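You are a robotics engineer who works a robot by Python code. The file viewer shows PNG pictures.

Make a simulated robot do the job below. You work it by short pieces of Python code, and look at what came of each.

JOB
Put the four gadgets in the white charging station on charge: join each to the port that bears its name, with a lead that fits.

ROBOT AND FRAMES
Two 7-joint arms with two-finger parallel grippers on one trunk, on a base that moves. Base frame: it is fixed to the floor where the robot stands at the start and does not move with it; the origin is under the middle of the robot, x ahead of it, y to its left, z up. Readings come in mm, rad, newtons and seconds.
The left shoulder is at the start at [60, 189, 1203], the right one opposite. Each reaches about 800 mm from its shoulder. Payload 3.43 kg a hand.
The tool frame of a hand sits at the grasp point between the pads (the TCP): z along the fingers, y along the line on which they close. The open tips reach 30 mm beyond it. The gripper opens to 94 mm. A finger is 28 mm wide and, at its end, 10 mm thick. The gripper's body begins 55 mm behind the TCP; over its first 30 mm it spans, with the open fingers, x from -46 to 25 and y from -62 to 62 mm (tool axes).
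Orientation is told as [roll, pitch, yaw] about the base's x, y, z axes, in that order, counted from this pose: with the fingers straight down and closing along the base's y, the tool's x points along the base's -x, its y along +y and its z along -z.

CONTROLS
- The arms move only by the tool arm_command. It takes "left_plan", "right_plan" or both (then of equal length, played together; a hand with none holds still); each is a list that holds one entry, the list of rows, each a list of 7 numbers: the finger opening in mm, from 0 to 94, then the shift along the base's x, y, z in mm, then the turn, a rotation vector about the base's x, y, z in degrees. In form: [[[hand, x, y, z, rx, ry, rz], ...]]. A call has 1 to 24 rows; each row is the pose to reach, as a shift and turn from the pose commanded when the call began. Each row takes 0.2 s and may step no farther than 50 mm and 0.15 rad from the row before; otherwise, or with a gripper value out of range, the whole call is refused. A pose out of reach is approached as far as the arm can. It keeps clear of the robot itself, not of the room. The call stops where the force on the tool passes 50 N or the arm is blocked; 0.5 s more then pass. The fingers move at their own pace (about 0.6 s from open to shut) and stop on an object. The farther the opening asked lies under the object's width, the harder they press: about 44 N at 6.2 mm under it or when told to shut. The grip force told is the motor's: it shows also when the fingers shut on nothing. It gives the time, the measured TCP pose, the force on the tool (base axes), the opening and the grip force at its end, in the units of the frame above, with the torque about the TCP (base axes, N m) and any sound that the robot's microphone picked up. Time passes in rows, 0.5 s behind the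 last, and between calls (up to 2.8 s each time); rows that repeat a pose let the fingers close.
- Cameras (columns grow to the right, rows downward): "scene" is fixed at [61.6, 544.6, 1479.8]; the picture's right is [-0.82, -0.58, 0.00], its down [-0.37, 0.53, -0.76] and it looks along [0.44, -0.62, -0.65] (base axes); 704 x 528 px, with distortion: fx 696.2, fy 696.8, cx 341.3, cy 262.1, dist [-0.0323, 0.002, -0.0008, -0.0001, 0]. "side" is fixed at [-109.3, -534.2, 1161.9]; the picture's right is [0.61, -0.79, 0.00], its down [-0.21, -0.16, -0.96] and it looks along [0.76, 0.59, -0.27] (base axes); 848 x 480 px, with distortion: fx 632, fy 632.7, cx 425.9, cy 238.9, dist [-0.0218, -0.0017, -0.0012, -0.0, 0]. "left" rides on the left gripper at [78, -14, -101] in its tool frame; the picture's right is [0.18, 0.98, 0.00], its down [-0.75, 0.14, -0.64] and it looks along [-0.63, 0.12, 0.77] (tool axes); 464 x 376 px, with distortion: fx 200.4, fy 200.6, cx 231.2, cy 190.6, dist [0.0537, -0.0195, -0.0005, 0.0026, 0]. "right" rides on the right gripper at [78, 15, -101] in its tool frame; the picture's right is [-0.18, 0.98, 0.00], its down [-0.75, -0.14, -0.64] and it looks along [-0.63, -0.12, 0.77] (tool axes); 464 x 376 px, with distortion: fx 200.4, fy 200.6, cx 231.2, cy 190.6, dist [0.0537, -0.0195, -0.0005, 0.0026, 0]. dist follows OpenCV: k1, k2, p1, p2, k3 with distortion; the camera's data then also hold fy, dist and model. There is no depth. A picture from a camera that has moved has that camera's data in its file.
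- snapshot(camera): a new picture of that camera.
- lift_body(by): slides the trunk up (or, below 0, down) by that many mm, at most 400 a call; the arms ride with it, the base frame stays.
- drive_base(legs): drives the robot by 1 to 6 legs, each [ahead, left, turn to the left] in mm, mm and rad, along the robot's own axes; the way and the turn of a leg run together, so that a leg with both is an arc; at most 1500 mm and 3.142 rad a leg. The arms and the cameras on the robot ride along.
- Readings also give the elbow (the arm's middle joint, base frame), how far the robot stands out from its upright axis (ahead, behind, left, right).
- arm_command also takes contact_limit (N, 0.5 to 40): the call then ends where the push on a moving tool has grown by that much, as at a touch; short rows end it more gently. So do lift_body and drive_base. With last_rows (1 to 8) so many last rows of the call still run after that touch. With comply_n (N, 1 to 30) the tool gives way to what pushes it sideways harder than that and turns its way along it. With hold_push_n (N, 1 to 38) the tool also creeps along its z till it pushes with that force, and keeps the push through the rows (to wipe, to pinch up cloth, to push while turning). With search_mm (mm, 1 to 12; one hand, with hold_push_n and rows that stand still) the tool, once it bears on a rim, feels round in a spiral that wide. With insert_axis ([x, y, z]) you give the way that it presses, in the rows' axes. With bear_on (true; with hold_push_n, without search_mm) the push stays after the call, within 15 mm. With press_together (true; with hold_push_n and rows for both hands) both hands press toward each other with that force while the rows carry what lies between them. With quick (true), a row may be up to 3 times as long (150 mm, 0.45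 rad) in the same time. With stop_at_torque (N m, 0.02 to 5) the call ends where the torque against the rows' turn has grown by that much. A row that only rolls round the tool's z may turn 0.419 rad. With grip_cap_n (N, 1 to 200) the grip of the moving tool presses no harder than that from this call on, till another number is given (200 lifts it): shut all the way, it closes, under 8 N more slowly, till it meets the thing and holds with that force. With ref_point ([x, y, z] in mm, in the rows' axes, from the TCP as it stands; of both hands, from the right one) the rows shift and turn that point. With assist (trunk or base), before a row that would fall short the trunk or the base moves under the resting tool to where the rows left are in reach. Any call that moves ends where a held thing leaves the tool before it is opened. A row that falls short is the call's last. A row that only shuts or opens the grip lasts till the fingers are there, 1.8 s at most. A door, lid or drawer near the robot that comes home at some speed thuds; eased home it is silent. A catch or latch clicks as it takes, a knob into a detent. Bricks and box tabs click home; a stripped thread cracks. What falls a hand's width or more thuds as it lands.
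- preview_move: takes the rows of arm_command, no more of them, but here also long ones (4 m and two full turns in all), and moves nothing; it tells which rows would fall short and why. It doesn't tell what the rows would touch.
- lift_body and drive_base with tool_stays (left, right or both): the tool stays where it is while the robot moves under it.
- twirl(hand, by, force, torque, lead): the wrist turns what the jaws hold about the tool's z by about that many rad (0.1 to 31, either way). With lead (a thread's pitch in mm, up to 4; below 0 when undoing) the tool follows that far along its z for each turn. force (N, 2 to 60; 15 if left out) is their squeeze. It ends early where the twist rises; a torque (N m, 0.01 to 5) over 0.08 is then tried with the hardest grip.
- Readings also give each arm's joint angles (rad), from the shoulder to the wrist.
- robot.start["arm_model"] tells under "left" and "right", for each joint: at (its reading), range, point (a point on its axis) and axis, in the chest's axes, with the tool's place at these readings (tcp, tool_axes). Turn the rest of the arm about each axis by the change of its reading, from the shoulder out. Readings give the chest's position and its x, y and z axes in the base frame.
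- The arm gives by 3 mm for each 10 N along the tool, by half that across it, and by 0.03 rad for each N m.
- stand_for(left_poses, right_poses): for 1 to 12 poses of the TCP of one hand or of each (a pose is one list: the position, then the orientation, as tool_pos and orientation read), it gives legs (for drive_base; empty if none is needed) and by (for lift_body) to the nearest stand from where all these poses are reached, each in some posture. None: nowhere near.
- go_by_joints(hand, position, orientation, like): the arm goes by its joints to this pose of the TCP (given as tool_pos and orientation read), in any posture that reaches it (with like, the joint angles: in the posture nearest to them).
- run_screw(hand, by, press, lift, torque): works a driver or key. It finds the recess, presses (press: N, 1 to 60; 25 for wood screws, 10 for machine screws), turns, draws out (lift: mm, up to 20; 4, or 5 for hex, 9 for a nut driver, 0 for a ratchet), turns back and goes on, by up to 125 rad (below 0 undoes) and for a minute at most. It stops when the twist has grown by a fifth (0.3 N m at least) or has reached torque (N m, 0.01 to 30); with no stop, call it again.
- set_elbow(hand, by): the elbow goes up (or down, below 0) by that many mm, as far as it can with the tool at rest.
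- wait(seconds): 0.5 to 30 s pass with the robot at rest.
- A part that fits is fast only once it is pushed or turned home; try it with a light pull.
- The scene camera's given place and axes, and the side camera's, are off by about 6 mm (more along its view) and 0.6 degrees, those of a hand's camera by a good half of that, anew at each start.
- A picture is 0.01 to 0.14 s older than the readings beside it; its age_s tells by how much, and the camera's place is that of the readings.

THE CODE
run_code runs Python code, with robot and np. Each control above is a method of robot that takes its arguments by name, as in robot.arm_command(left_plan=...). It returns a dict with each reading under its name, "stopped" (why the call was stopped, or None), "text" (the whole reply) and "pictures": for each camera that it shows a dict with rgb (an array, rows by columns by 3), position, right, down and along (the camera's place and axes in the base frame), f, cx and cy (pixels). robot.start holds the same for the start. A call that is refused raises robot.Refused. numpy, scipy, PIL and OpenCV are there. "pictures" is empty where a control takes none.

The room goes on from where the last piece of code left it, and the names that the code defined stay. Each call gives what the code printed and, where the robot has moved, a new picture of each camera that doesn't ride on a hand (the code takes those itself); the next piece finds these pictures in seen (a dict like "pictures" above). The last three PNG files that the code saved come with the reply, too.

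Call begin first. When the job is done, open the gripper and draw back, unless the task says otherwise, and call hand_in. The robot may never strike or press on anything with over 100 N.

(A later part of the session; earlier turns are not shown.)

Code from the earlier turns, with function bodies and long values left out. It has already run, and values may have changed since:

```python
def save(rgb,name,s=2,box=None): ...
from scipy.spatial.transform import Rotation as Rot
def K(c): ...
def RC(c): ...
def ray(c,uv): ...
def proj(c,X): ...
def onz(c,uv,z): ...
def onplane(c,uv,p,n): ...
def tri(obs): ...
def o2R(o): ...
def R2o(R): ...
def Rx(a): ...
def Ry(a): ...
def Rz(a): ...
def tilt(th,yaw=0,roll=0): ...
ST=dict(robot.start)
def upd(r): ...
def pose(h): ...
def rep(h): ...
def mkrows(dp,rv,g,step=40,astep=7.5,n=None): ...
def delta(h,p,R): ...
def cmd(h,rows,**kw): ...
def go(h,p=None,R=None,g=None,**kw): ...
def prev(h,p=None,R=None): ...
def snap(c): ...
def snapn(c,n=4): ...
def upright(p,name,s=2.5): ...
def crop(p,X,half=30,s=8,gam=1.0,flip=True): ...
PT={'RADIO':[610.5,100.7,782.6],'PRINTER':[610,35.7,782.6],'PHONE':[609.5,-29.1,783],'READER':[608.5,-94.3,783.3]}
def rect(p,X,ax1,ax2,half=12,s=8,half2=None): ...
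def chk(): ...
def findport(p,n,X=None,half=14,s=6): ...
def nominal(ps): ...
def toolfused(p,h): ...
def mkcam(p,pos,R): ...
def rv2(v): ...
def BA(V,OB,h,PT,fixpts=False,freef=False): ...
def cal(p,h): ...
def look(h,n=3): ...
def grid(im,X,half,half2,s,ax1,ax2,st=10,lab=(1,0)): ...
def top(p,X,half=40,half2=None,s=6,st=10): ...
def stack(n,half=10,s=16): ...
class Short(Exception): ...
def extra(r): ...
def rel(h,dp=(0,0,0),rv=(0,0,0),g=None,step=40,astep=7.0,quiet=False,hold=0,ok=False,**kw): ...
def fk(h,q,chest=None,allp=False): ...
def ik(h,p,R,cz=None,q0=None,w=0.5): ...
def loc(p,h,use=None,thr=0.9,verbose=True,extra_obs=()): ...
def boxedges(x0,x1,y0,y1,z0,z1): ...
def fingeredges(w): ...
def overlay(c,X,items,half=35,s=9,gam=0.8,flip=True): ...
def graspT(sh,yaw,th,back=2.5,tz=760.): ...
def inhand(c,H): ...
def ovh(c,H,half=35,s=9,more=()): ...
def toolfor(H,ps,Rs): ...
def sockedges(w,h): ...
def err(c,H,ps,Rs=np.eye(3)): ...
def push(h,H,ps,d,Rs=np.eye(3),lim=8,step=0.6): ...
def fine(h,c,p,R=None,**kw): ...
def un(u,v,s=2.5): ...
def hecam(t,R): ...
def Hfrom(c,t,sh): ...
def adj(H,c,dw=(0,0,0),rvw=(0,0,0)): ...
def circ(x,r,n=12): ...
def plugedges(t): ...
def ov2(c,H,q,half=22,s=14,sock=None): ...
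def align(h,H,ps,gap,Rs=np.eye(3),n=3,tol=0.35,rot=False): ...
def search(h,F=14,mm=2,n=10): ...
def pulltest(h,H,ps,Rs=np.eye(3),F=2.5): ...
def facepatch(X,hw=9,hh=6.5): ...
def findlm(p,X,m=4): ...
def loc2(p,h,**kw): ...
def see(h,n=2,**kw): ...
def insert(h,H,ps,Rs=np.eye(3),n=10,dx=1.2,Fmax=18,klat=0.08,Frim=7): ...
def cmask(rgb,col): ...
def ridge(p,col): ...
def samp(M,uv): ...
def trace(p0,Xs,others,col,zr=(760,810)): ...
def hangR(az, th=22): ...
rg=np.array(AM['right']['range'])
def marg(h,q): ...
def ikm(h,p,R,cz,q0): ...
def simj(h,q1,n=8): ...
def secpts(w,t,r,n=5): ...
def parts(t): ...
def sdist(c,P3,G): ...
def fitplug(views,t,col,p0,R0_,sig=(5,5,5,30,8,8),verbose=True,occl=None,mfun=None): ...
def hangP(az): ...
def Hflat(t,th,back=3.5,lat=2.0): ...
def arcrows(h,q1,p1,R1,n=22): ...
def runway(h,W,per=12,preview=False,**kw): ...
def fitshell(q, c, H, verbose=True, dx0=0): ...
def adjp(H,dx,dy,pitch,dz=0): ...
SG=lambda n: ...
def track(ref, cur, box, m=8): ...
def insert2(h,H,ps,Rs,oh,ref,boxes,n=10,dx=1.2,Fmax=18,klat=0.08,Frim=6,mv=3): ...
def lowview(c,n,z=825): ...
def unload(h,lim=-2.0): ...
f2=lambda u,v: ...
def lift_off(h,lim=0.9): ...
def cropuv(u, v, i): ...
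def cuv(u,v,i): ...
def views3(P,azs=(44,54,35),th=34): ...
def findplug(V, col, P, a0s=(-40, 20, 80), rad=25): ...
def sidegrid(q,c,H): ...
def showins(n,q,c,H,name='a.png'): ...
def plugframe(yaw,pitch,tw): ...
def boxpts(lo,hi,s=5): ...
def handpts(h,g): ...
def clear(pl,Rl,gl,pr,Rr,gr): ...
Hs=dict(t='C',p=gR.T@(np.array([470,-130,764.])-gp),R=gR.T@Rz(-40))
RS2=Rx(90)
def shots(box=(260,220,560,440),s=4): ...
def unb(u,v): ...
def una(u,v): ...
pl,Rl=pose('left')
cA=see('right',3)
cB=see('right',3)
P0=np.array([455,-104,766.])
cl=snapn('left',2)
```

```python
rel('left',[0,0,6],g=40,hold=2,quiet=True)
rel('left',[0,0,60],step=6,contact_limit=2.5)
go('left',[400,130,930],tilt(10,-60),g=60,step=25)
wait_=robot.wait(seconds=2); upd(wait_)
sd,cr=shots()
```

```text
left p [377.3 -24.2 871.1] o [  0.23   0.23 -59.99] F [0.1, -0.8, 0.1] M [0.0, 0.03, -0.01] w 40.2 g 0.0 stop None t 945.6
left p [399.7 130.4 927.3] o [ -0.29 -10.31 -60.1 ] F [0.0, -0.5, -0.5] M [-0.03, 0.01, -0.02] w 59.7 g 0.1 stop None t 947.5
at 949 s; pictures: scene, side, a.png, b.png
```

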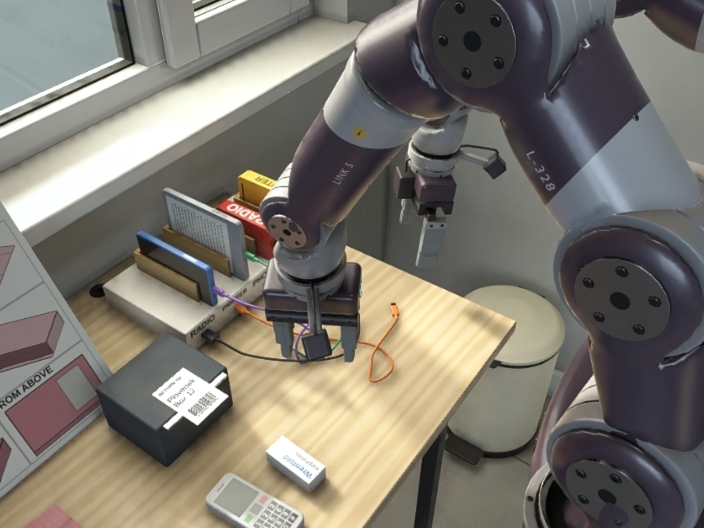

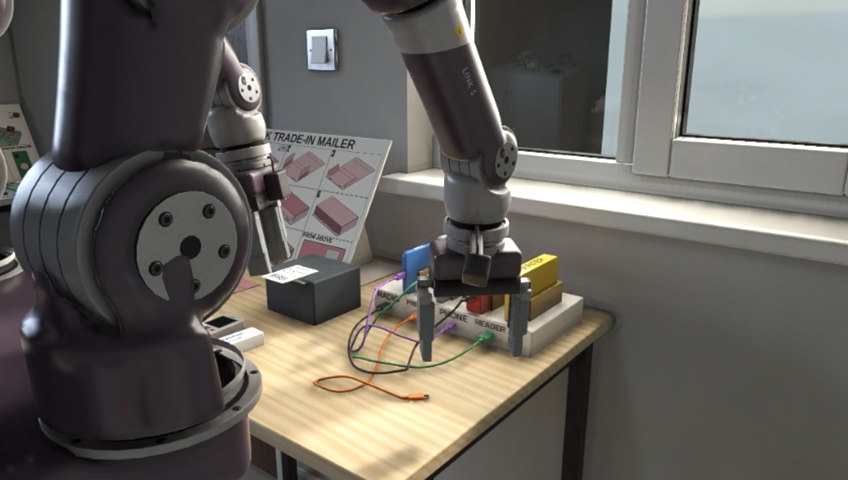

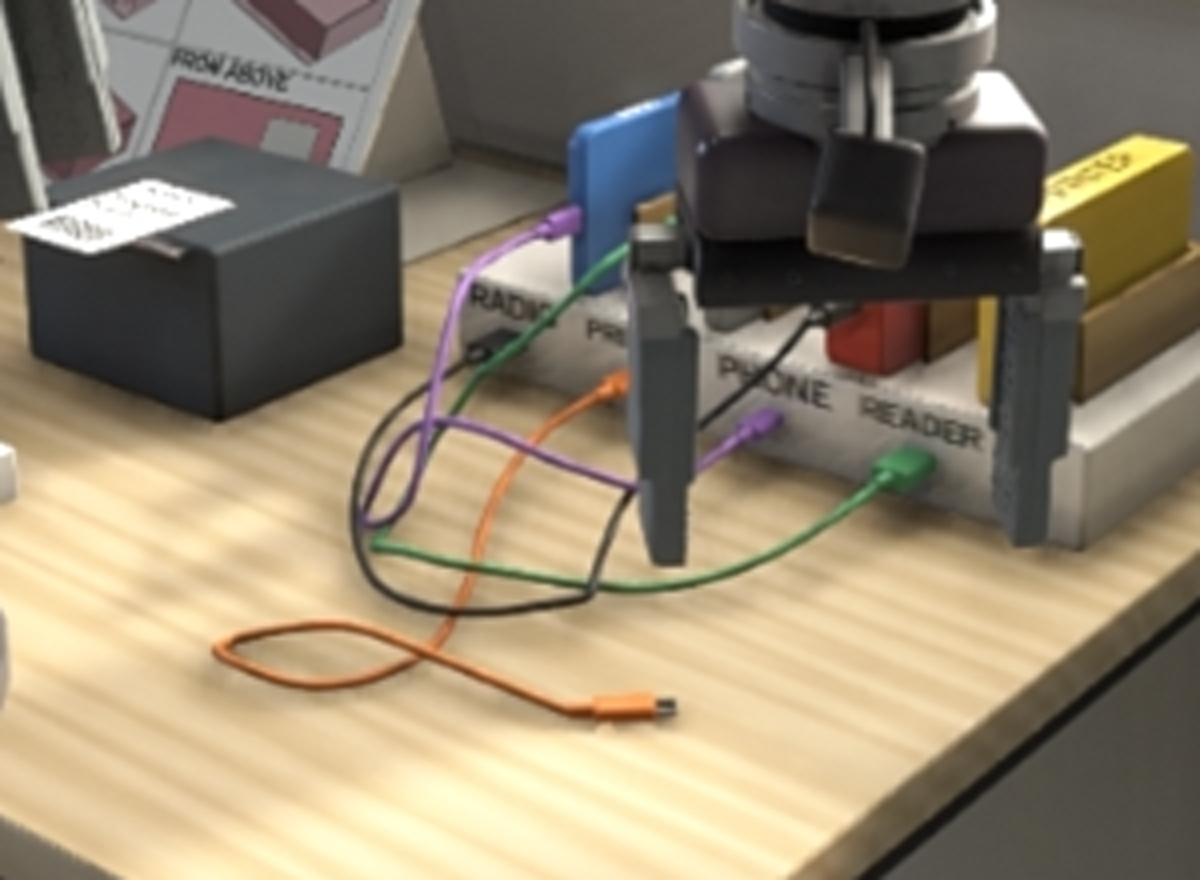

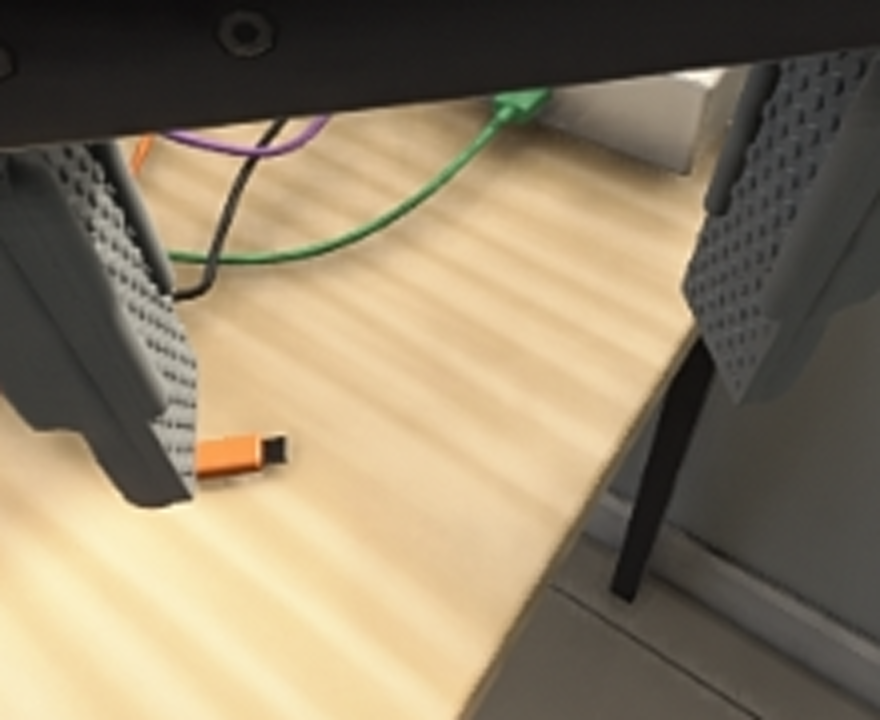

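```python
c=see('right',3)
print(onz(c,unb(260,452),765),onz(c,unb(200,457),765))
print({k:v for k,v in ST.items() if 'chest' in k or 'elbow' in k or 'joint' in k})
pI,RI=toolfor(Hs,PT['printer'],RS2); print(pI,RI)
for cz in (1068,1030,1000,970):
    p_,R_=graspT([448,-108],-45,7,3.5)
    print(cz,'pick',ikm('right',p_,R_,cz,np.array(ST['right_joint angles'])))
    print(cz,'ins',ikm('right',pI,RI,cz,np.array([0,0.5,0.6,1.3,-1.2,-1.4,0.5])))
    print(cz,'pre',ikm('right',pI+[-110,0,40],RI,cz,np.array([0,0.5,0.6,1.3,-1.2,-1.4,0.5])))
print(rg if isinstance(rg,(dict,list,np.ndarray)) else '', [j['range'] for j in robot.start['arm_model']['right']['joints']] if 'joints' in robot.start['arm_model']['right'] else robot.start['arm_model']['right'].keys())
```

```text
loc right tool [ 445.52 -174.21  870.23] [ 0.02 -5.   44.8 ] corr [0. 0. 0. 0. 0. 0.] {}
[ 444.24 -107.58  765.  ] [433.93 -94.76 765.  ]
{'left_joint angles': [-0.082, 0.218, 0.344, 2.016, 0.319, 0.485, -1.244], 'left_elbow': [207.0, 178.1, 1342.0], 'right_joint angles': [-0.009, 0.197, 0.848, 1.477, 0.115, 0.56, -0.869], 'right_elbow': [244.7, -188.2, 1276.8], 'chest position': [1.9, -0.2, 1069.4], 'chest axes': [[1.0, 0.0, -0.0015], [0.0, 1.0, 0.0001], [0.0015, -0.0001, 1.0]], "right joints allow a turn about the tool's z of": [3.84, -2.094], "left joints allow a turn about the tool's z of": [1.745, -4.189]}
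[ 605.54 -149.89  842.11] [[-0.99 -0.    0.12]
 [ 0.12  0.    0.99]
 [-0.    1.   -0.  ]]
1068 pick (array([-0.31,  0.41,  0.89,  1.4 ,  2.86, -0.4 , -1.79]), np.float64(0.0003211531205658811), np.float64(4.004457654360749e-09))
1068 ins (array([ 0.31,  1.79, -0.03,  0.42, -1.68, -1.72,  2.52]), np.float64(0.01747195335822113), np.float64(0.28688017909313235))
1068 pre (array([ 0.38,  1.01,  0.61,  1.07, -1.8 , -1.68,  2.01]), np.float64(0.0010030923503041161), np.float64(0.3241637257916419))
1030 pick (array([-0.31,  0.3 ,  0.87,  1.44, -0.24,  0.48,  1.3 ]), np.float64(0.0001479999133371017), np.float64(0.477747635946868))
1030 ins (array([ 0.31,  1.53,  0.15,  0.56, -1.69, -1.71,  2.46]), np.float64(0.006370499919406334), np.float64(0.2935391940741272))
1030 pre (array([ 0.38,  0.89,  0.63,  1.13, -1.8 , -1.69,  2.05]), np.float64(0.0007026058332142056), np.float64(0.3161690837462412))
1000 pick (array([-0.31,  0.23,  0.85,  1.46, -0.21,  0.55,  1.27]), np.float64(4.7126559132478424e-05), np.float64(0.4095185747936373))
1000 ins (array([ 0.31,  1.4 ,  0.23,  0.63, -1.69, -1.71,  2.45]), np.float64(0.004537256383251456), np.float64(0.2942185057279716))
1000 pre (array([ 0.38,  0.8 ,  0.63,  1.18, -1.8 , -1.7 ,  2.08]), np.float64(0.0005096315653125953), np.float64(0.3080650093593298))
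970 pick (array([-0.31,  0.16,  0.83,  1.48, -0.19,  0.62,  1.24]), np.float64(3.5974717267878655e-05), np.float64(0.3357737586795656))
970 ins (array([ 0.31,  1.29,  0.27,  0.68, -1.69, -1.71,  2.46]), np.float64(0.0035787855419204422), np.float64(0.2929942580454188))
970 pre (array([ 0.38,  0.72,  0.63,  1.22, -1.79, -1.71,  2.12]), np.float64(0.00034752362649371105), np.float64(0.2985997927727724))
[[-2.25  2.25]
 [-0.31  2.71]
 [-0.45  1.66]
 [ 0.03  2.57]
 [-2.86  2.86]
 [-2.01  0.96]
 [-3.    3.  ]] dict_keys(['at', 'range', 'point', 'axis', 'slides', 'tcp', 'tool_axes'])
at 949 s; pictures: none, as the robot has not moved
```

```python
r=robot.lift_body(by=-70,tool_stays='both'); upd(r); print(extra(r)); rep('left'); rep('right'); print(ST['chest position'],ST['left_joint angles'],ST['right_joint angles'])
go('right',[425,-105,860],tilt(7,-48),g=40,step=20,contact_limit=4)
print(ST['right_joint angles'],ST['chest position'])
c=see('right',3)
save(top(c,[440,-102,767],30,30,s=12),'a.png',1); upright(c,'b.png')
```

```text
[]
left p [400.5 130.6 928.7] o [ -0.11 -10.08 -60.22] F [0.2, 0.2, -0.3] M [0.02, 0.01, 0.01] w 59.7 g 0.0 stop None t 951.4
right p [ 445.  -173.8  869.8] o [ 0.   -5.04 44.86] F [0.0, -0.3, -0.5] M [-0.02, 0.0, 0.02] w 93.7 g 0.1 stop None t 951.4
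[1.6, -1.3, 1002.9] [-0.084, 0.08, 0.309, 1.957, 0.225, 0.709, -1.133] [-0.009, 0.098, 0.735, 1.527, 0.093, 0.721, -0.841]
right p [ 427.2 -103.6  858.5] o [ -0.29  -6.82 -48.07] F [-0.1, -0.6, -0.3] M [0.01, 0.01, -0.01] w 40.6 g 0.0 stop None t 954.9
[-0.284, 0.091, 0.761, 1.546, -0.171, 0.702, 1.251] [1.7, -1.0, 1002.9]
loc right tool [ 428.47 -104.22  859.6 ] [ -0.17  -6.78 -47.89] corr [ 0.79  0.7   0.1   0.12 -0.07  0.12] {'t8': 0.01, 't9': 0.1, 't10': 0.13, 't11': 0.05}
at 955 s; pictures: scene, side, a.png, b.png
```

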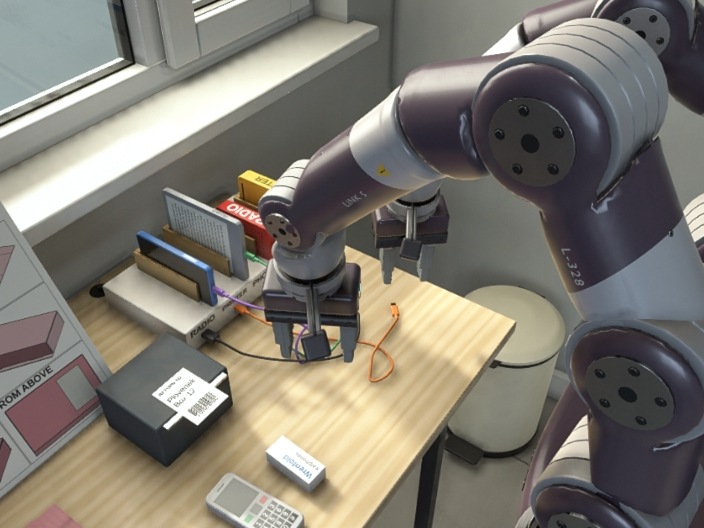

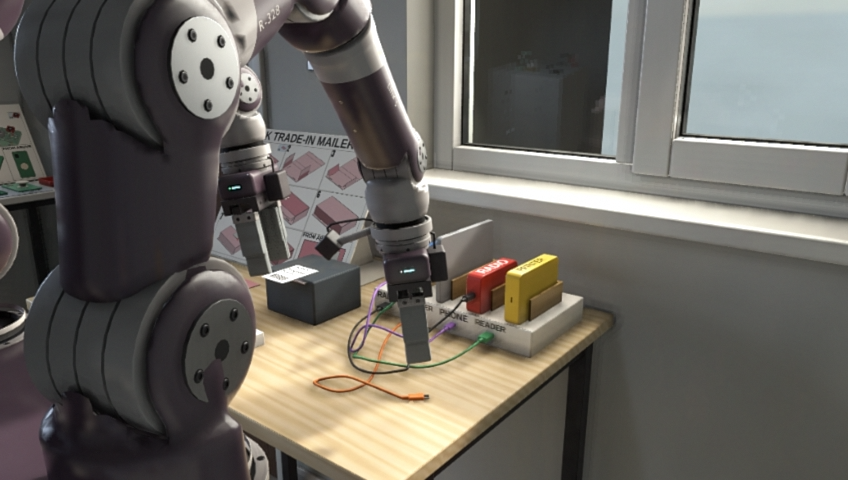

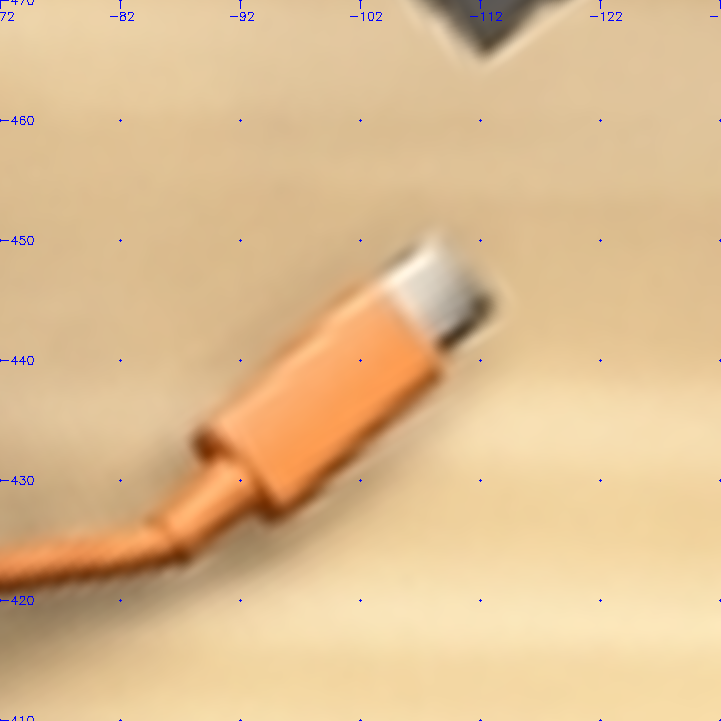

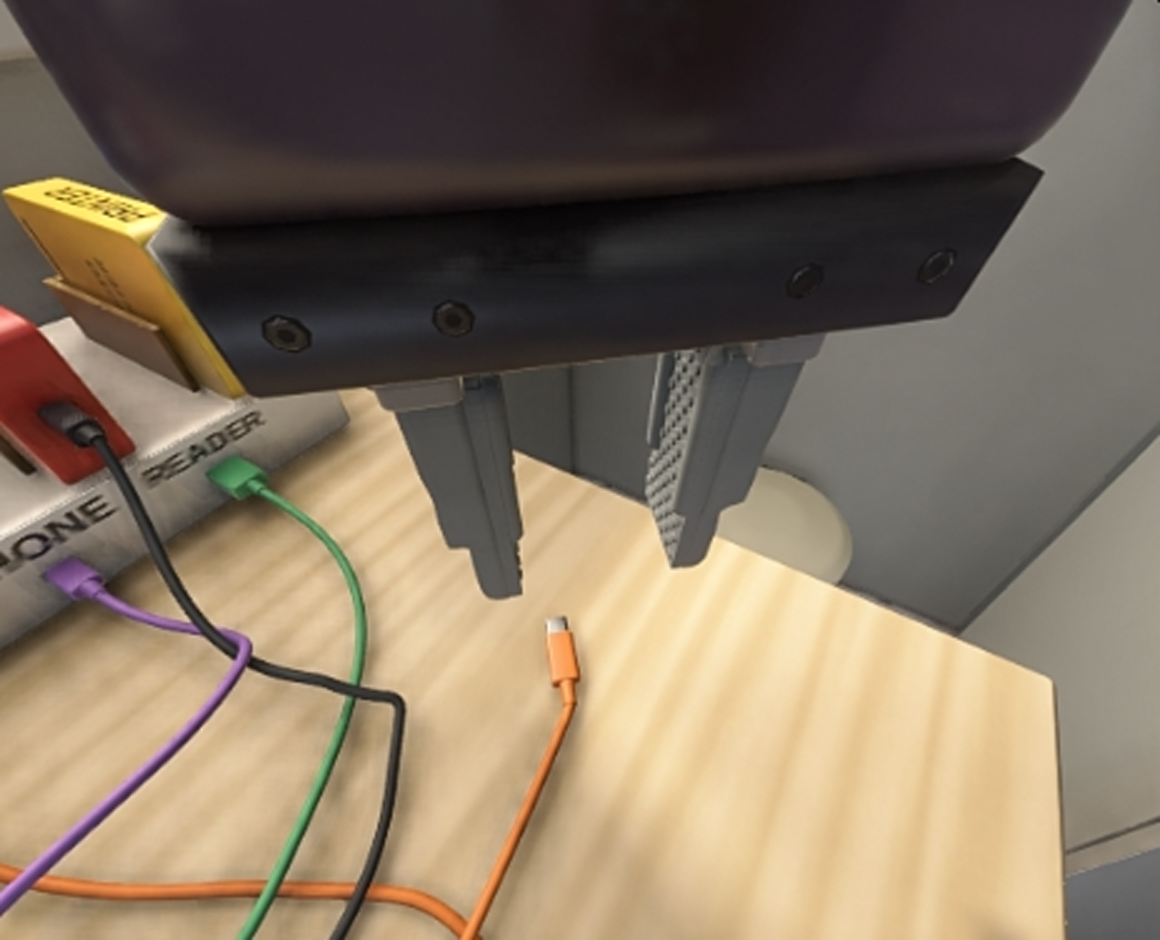

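```python
sh=[443,-106.3]; yaw=-50.5
p_,R_=graspT(sh,yaw,7,3.5); print(p_)
fine('right',c,p_+[0,0,14],R_,g=26,step=10,contact_limit=3)
c=see('right',3)
Rp=Rz(yaw)
save(top(c,[440,-102,767],25,25,s=14),'a.png',1)
save(overlay(c,[437,-99,765],[(plugedges('C'),np.array([*sh,764.0]),Rp,(255,0,0))],40,9),'b.png',1)
```

```text
[429.61 -90.06 791.48]
right p [427.8 -92.3 807.9] o [  0.06  -7.16 -50.71] F [0.3, 0.6, 1.1] M [0.0, -0.01, 0.03] w 26.5 g 0.1 stop None t 958.2
loc right tool [428.3  -90.93 807.32] [  0.03  -7.15 -50.46] corr [ 0.28  0.83 -0.17  0.01  0.03  0.18] {'t9': 0.02, 't10': 0.02}
at 958 s; pictures: scene, side, a.png, b.png
```

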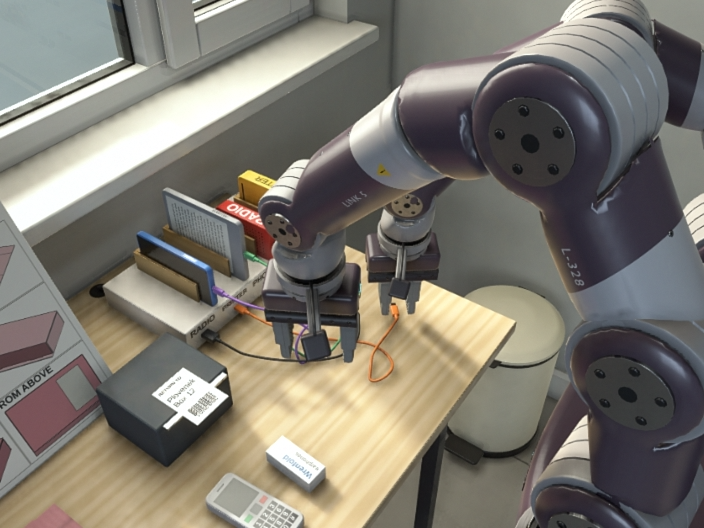

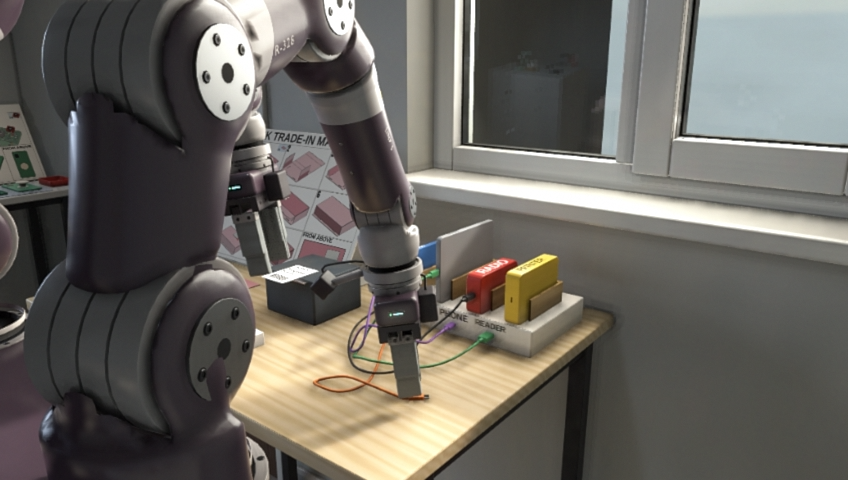

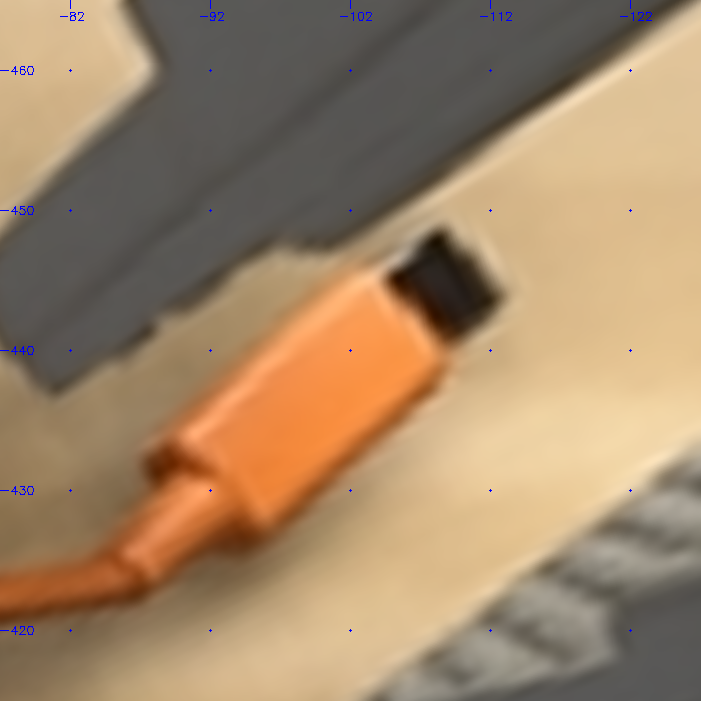

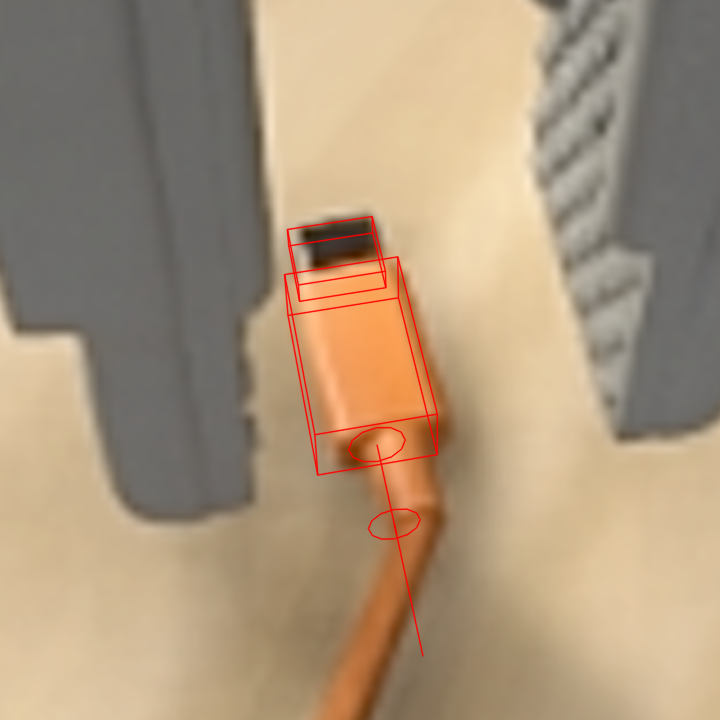

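```python
sh=[442.5,-106.8]; yaw=-47.5
p_,R_=graspT(sh,yaw,7,3.7); p_=p_+R_@[0,1.0,0]
fine('right',c,p_+[0,0,5],R_,g=22,step=4,contact_limit=3)
rel('right',[0,0,-8],step=1,contact_limit=2,ok=True); lift_off('right')
c=see('right',3)
print(c['tool'][0]-p_)
save(overlay(c,[437,-99,765],[(plugedges('C'),np.array([*sh,764.0]),Rz(yaw),(255,0,0))],40,9),'b.png',1)
H=Hfrom(c,'C',[*sh,764.0]); print(H); print(c['tool'][1].T@(np.array([*sh,764.0])-c['tool'][0]))
```

```text
right p [427.9 -90.9 793.4] o [ -0.23  -7.1  -47.73] F [0.3, -0.1, 0.6] M [-0.01, -0.01, -0.01] w 21.2 g 0.0 stop None t 959.2
right p [428.1 -91.6 792.1] o [ -0.23  -7.1  -47.84] F [-0.6, -0.7, 0.2] M [0.0, -0.01, 0.02] w 21.2 g 0.0 stop stopped in row 6 (right hand): the force on the tool changed by as much as was asked; the commanded pose now lies on the row's line, as far along as the tool got t 961.0
  >> ["stopped in row 6 (right hand): the force on the tool changed by as much as was asked; the commanded pose now lies on the row's line, as far along as the tool got"]
right p [429.4 -89.6 793.9] o [ -0.23  -7.1  -47.84] F [-0.2, 0.7, -0.9] M [0.0, -0.02, 0.0] w 21.2 g 0.0 stop None t 961.8
loc right tool [429.91 -89.93 793.38] [ -0.22  -7.1  -47.62] corr [ 0.17  0.81 -0.03 -0.    0.01  0.16] {'t9': 0.01}
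[1.03 0.52 1.9 ]
{'t': 'C', 'p': array([-17.16,   0.  ,  31.76]), 'R': array([[-0.99,  0.  , -0.12],
       [ 0.  ,  1.  ,  0.  ],
       [ 0.12,  0.  , -0.99]])}
[-17.16  -1.95  31.76]
at 962 s; pictures: scene, side, b.png
```

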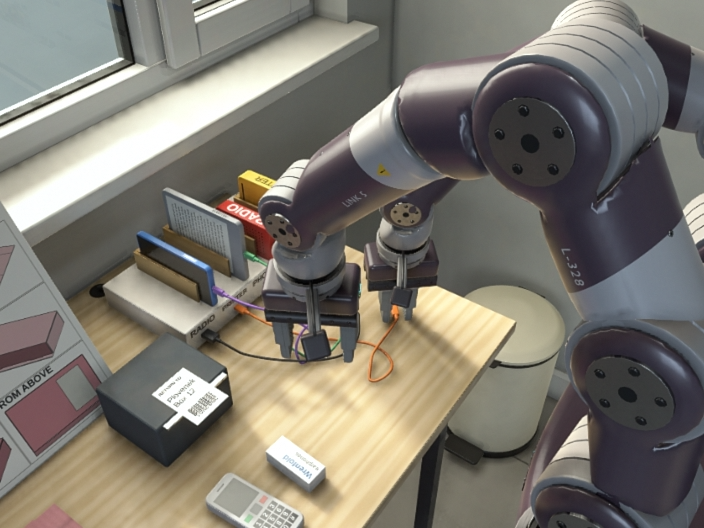

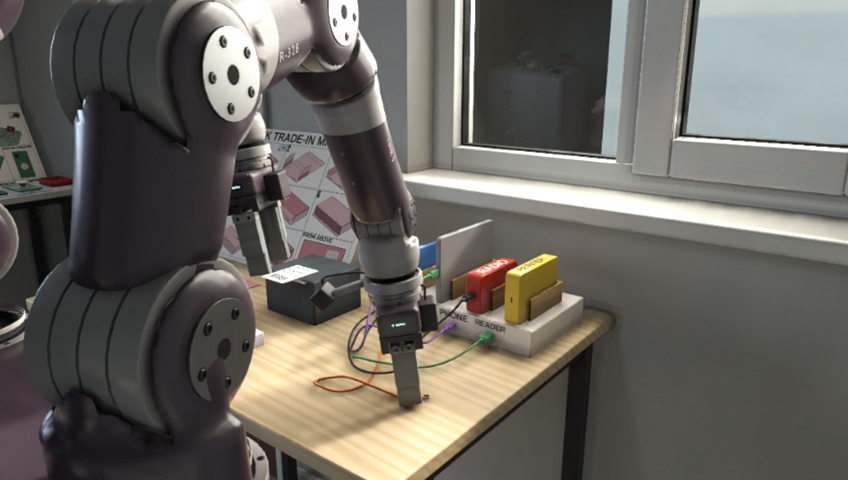

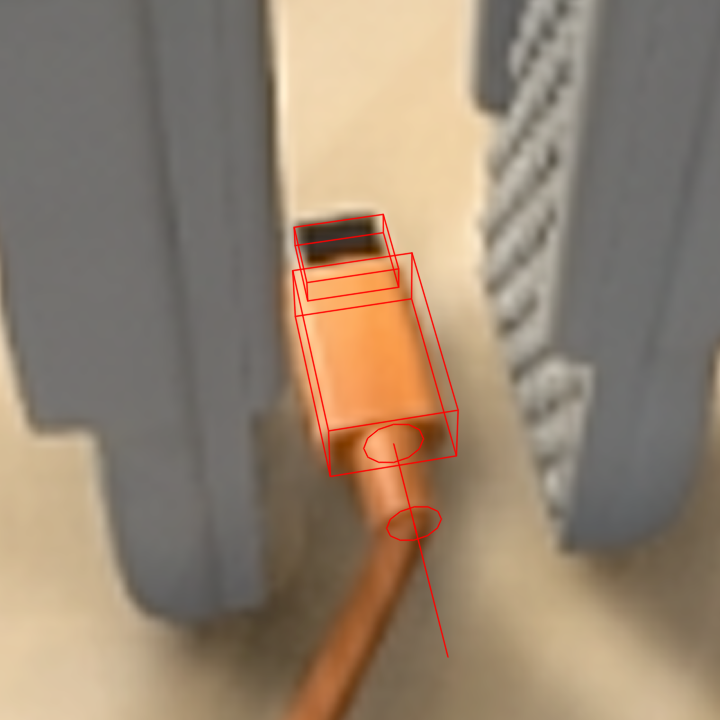

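```python
for i in range(8):
    rel('right',[0,0,-0.7],hold=3,quiet=True); f=ST['right_wrist_force']; print(ST['right_tool_pos'],f)
    if f[2]>1.2: break
c=see('right',3)
save(overlay(c,[437,-99,765],[(plugedges('C'),np.array([*sh,764.0]),Rz(yaw),(255,0,0))],40,9),'b.png',1)
print(c['tool'][1].T@(np.array([*sh,764.0])-c['tool'][0]))
```

```text
[428.7, -90.8, 792.1] [-0.4, -0.1, -0.5]
[428.7, -90.8, 792.1] [-0.2, 0.0, -0.6]
[428.4, -90.6, 791.9] [0.0, -0.8, 1.7]
loc right tool [428.92 -89.72 791.91] [ -0.1   -7.22 -47.71] corr [ 0.22  0.87  0.07 -0.   -0.02  0.17] {'t9': 0.01}
[-18.09  -1.4   30.43]
at 965 s; pictures: scene, side, b.png
```

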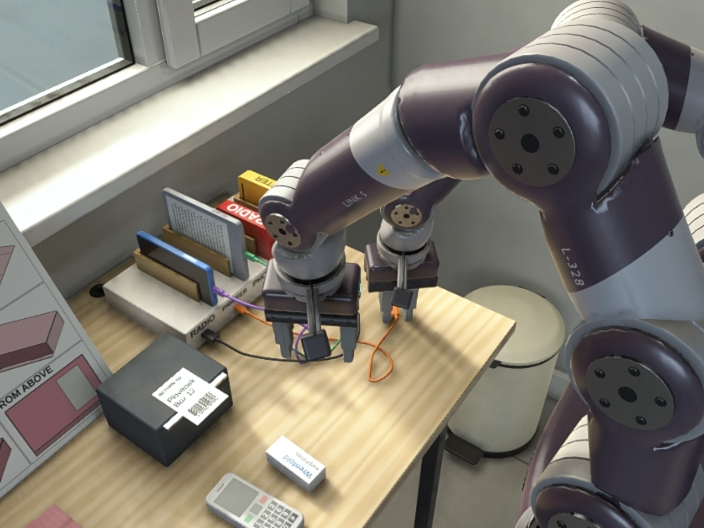

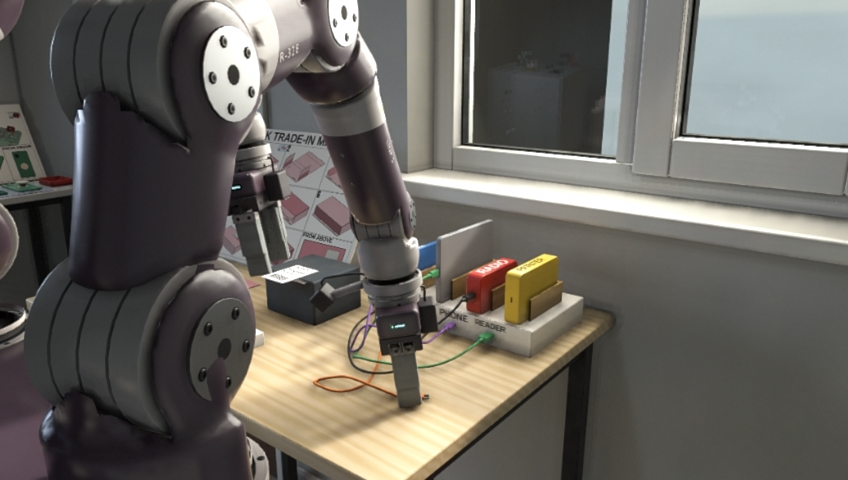

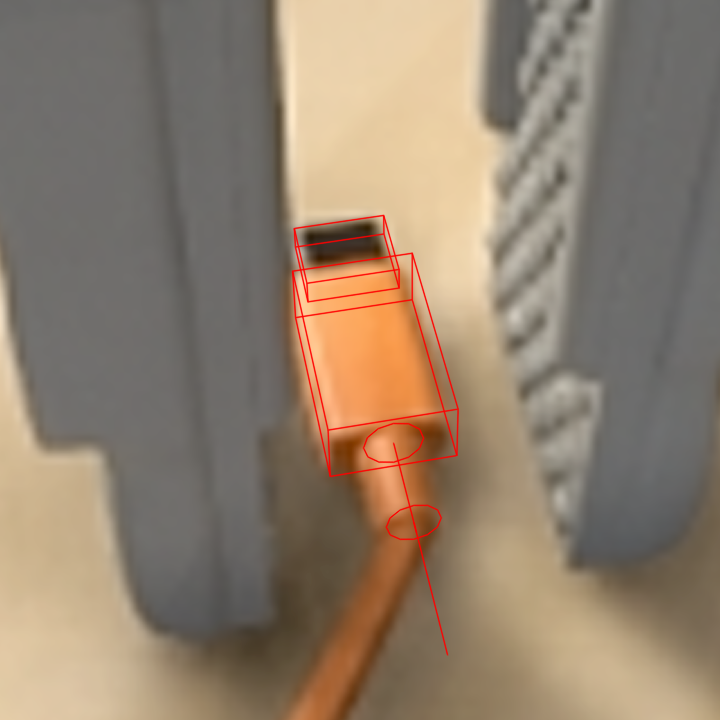

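```python
p_,R_=graspT(sh,yaw,4,3.9); p_=p_+R_@[0,0.8,0]; print(p_)
fine('right',c,p_+[0,0,3.5],R_,step=2,hold=2)
for i in range(8):
    rel('right',[0,0,-0.7],hold=3,quiet=True); f=ST['right_wrist_force']; print(ST['right_tool_pos'],f)
    if f[2]>1.2: break
c=see('right',3)
save(overlay(c,[437,-99,765],[(plugedges('C'),np.array([*sh,764.0]),Rz(yaw),(255,0,0))],40,9),'b.png',1)
print(c['tool'][1].T@(np.array([*sh,764.0])-c['tool'][0]))
```

```text
[429.61 -91.54 790.9 ]
right p [428.2 -92.  791.8] o [  0.23  -3.84 -47.44] F [-0.2, 0.1, -0.5] M [0.0, 0.02, 0.01] w 21.2 g 0.0 stop None t 965.4
[428.8, -93.9, 792.1] [-0.2, 0.8, 0.3]
[429.3, -93.2, 792.4] [0.1, -0.4, -0.4]
[428.6, -93.3, 791.8] [0.0, -0.1, 1.1]
[428.4, -93.0, 791.6] [1.5, -1.2, 2.0]
loc right tool [428.55 -91.72 791.87] [  0.1   -3.84 -47.21] corr [ 0.02  0.87 -0.42 -0.01  0.09  0.18] {'t9': 0.01}
[-18.63  -0.06  29.19]
at 969 s; pictures: scene, side, b.png
```

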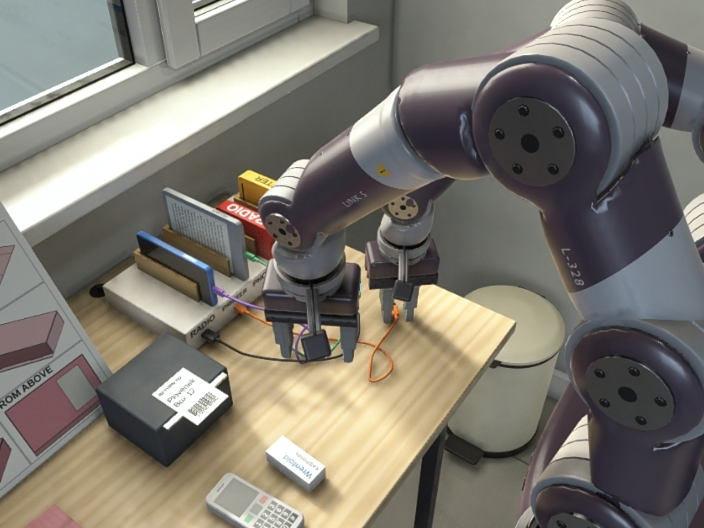

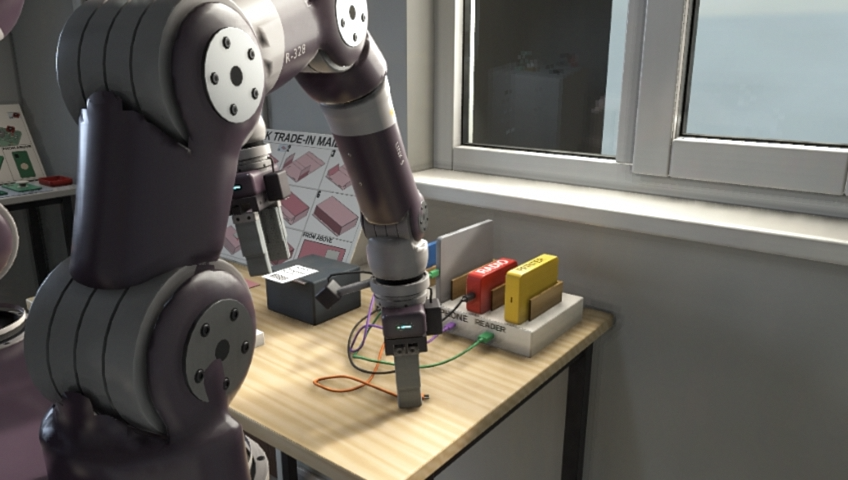

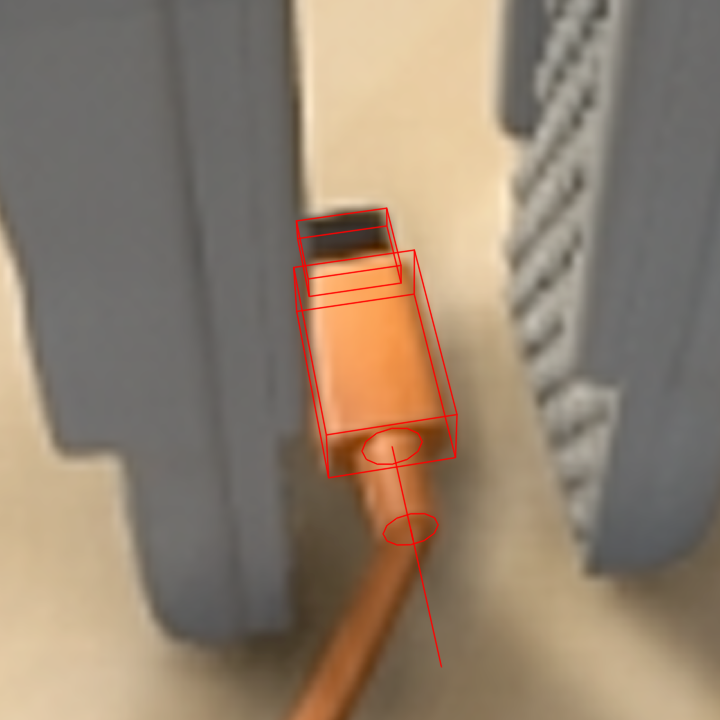

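```python
rel('right',list(Rz(yaw)@[0.6,0,0.3]),g=15,hold=3)
rel('right',[0,0,0],g=0,hold=5)
c=see('right',3)
H=Hfrom(c,'C',[*sh,764.0]); H['p'][1]=-1.0; print(H)
pp,PR=inhand(c,H)
im1=overlay(c,pp-PR[:,0]*8,[(plugedges('C'),pp,PR,(255,0,0))],35,9)
rel('right',[0,0,25],step=4,contact_limit=3)
c=see('right',3); pp,PR=inhand(c,H)
im2=overlay(c,pp-PR[:,0]*8,[(plugedges('C'),pp,PR,(255,0,0))],35,9)
save(np.hstack([im1,im2]),'a.png',1)
sd=snapn('side',3); save(sd['rgb'],'b.png',6,(340,330,500,430))
```

```text
right p [428.3 -93.4 791.8] o [  0.17  -3.72 -47.44] F [0.4, -0.1, 0.1] M [0.0, -0.02, 0.01] w 15.6 g 0.0 stop None t 970.2
right p [428.3 -93.8 792. ] o [  0.06  -3.72 -47.44] F [0.9, 0.2, -0.1] M [0.0, 0.02, 0.02] w 8.8 g 43.6 stop None t 971.8
loc right tool [428.44 -92.37 791.75] [  0.17  -3.81 -47.24] corr [ 0.37  1.21  0.4   0.01 -0.08  0.23] {'t9': 0.01}
{'t': 'C', 'p': array([-18.25,  -1.  ,  29.03]), 'R': array([[-1.  ,  0.  , -0.07],
       [ 0.  ,  1.  ,  0.  ],
       [ 0.07,  0.  , -1.  ]])}
right p [427.1 -91.1 815.5] o [  0.06  -3.72 -47.44] F [1.2, 0.5, -1.0] M [0.0, 0.0, 0.03] w 8.8 g 43.8 stop None t 973.7
loc right tool [428.01 -90.9  816.08] [  0.25  -3.84 -47.29] corr [ 0.45  0.69  0.64  0.03 -0.15  0.14] {'t9': 0.01}
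at 974 s; pictures: scene, side, a.png, b.png
```

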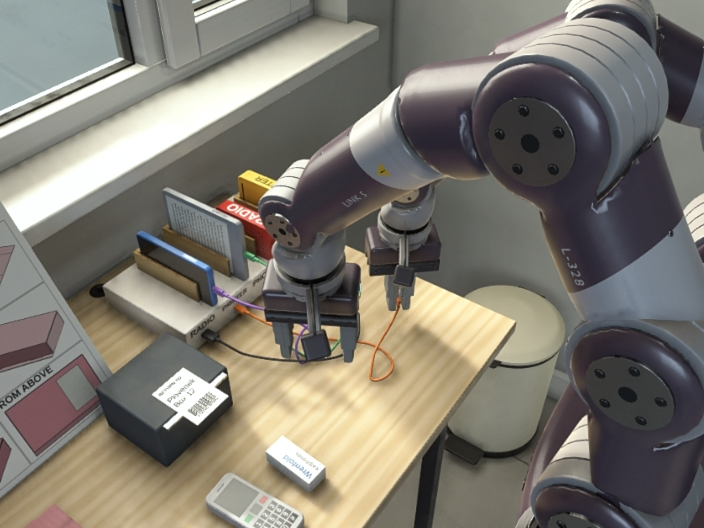

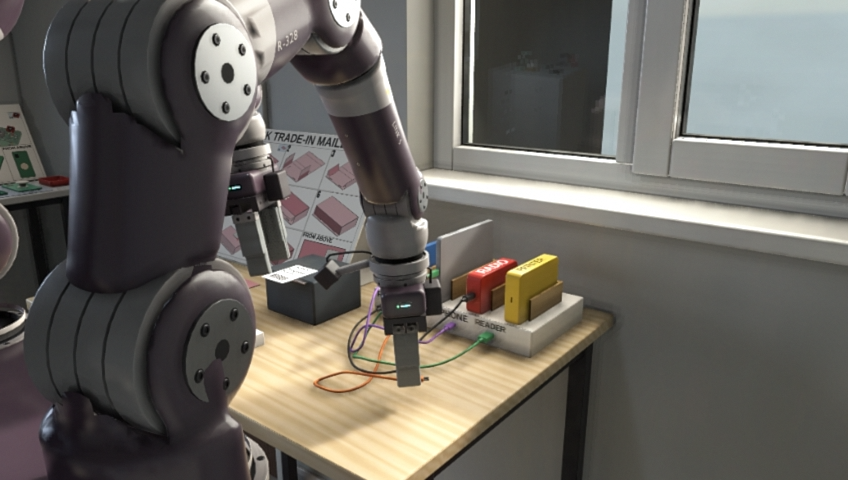

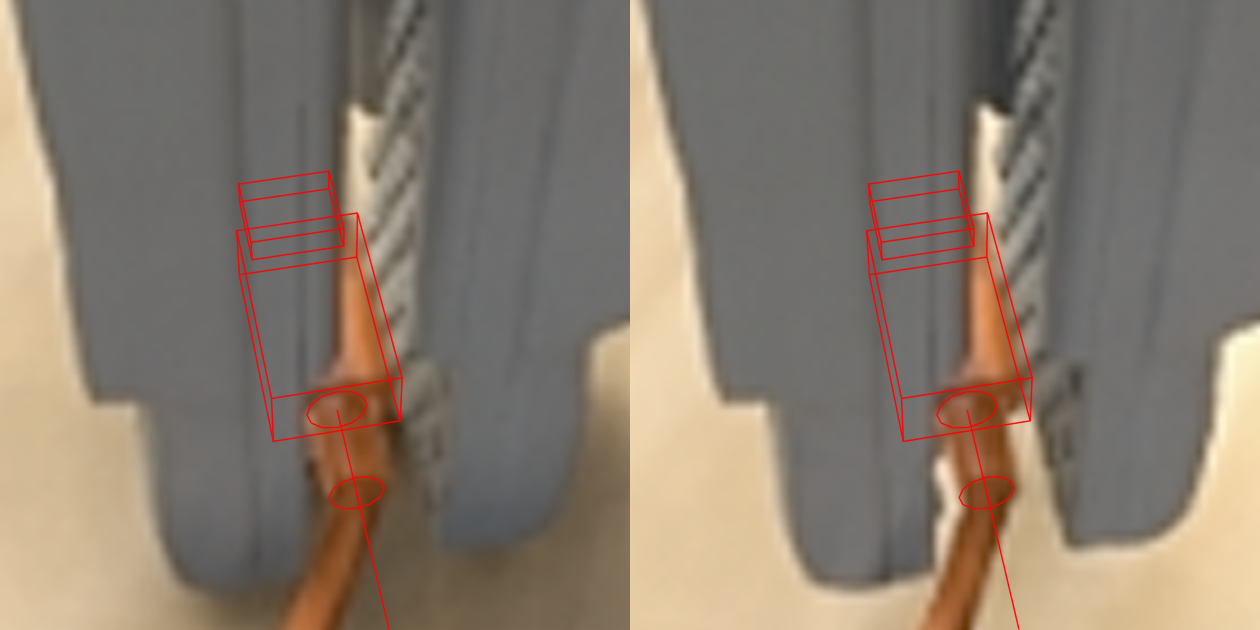

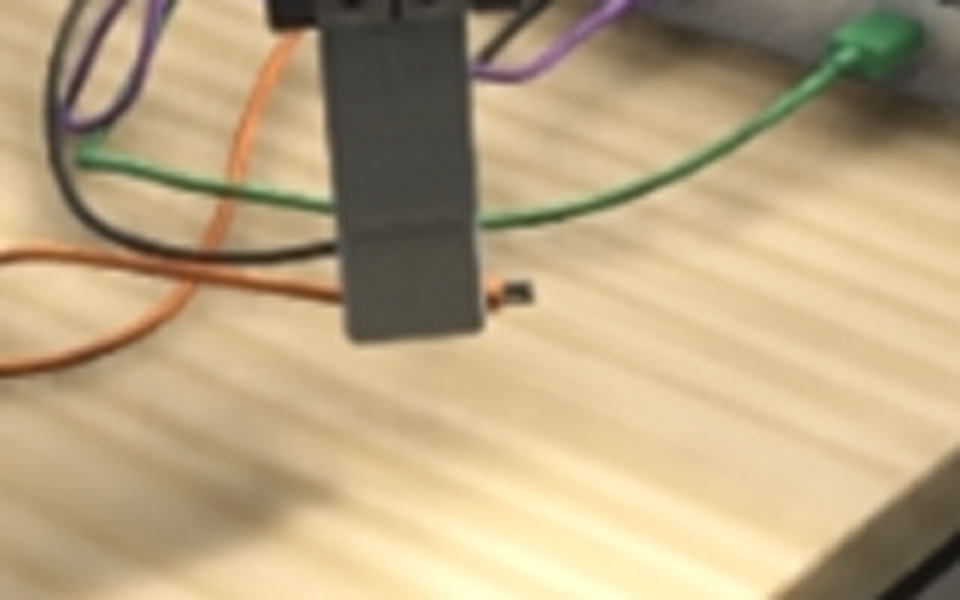

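```python
go('right',[455,-125,865],tilt(10,0),step=10,astep=5,contact_limit=3)
print(ST['right_joint angles'],ST['chest position'])
pI,RI=toolfor(H,PT['printer'],RS2); print(pI)
cz=ST['chest position'][2]
p1=np.array([490,-150,880.])
q1,e,m=ikm('right',p1,RI,cz,np.array([0.38,0.8,0.63,1.18,-1.8,-1.7,2.08])); print(q1,e,m)
print(ikm('right',pI,RI,cz,q1))
W=arcrows('right',q1,p1,RI,n=24)
for p,R in W[::3]: print(p,'z',R[:,2],'x',R[:,0])
print(max(Rot.from_matrix(W[i+1][1]@W[i][1].T).magnitude() for i in range(len(W)-1)))
runway('right',W,per=24,preview=True)
sd,cr=shots()
```

```text
right p [ 457.  -125.6  864.6] o [-0.11 -9.85 -0.17] F [0.2, -0.1, 0.7] M [0.01, 0.0, -0.01] w 8.8 g 44.5 stop None t 976.9
[-0.173, 0.103, 0.728, 1.567, -0.058, 0.574, 0.222] [1.7, -1.1, 1002.9]
[ 606.46 -150.16  843.11]
[ 0.38  0.83  0.62  1.15 -1.84 -1.73  2.09] 8.325461811909984e-05 0.28012584191076906
(array([ 0.3 ,  1.51,  0.14,  0.52, -1.7 , -1.76,  2.53]), np.float64(0.0055669327190725135), np.float64(0.24421762793420587))
[ 458.38 -126.62  865.24] z [ 0.26 -0.02 -0.96] x [-0.96  0.04 -0.26]
[ 462.5  -129.67  867.17] z [ 0.51 -0.03 -0.86] x [-0.85  0.11 -0.51]
[ 466.62 -132.72  869.09] z [ 0.69  0.06 -0.72] x [-0.72  0.18 -0.67]
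[ 470.75 -135.77  871.02] z [ 0.79  0.23 -0.57] x [-0.62  0.26 -0.74]
[ 474.88 -138.82  872.94] z [ 0.78  0.44 -0.44] x [-0.6   0.35 -0.72]
[ 479.   -141.87  874.87] z [ 0.68  0.66 -0.32] x [-0.68  0.4  -0.62]
[ 483.12 -144.92  876.79] z [ 0.49  0.85 -0.21] x [-0.82  0.37 -0.44]
[ 487.25 -147.97  878.72] z [ 0.24  0.97 -0.09] x [-0.96  0.22 -0.19]
0.1386388256672959
right hand would fall short: row 8, 9, 10, 11, 12, 13, 14, 15, 16, 17, 18, 19, 20, 21, 22, 23, 24 (row 8: joint 2, 7 at its end (1 is at the shoulder); short by 3.0 mm and 0.122 rad; another posture of the arm reaches the last pose; with assist the robot looks for a place from which the rows are in reach)
at 977 s; pictures: scene, side, a.png, b.png
```

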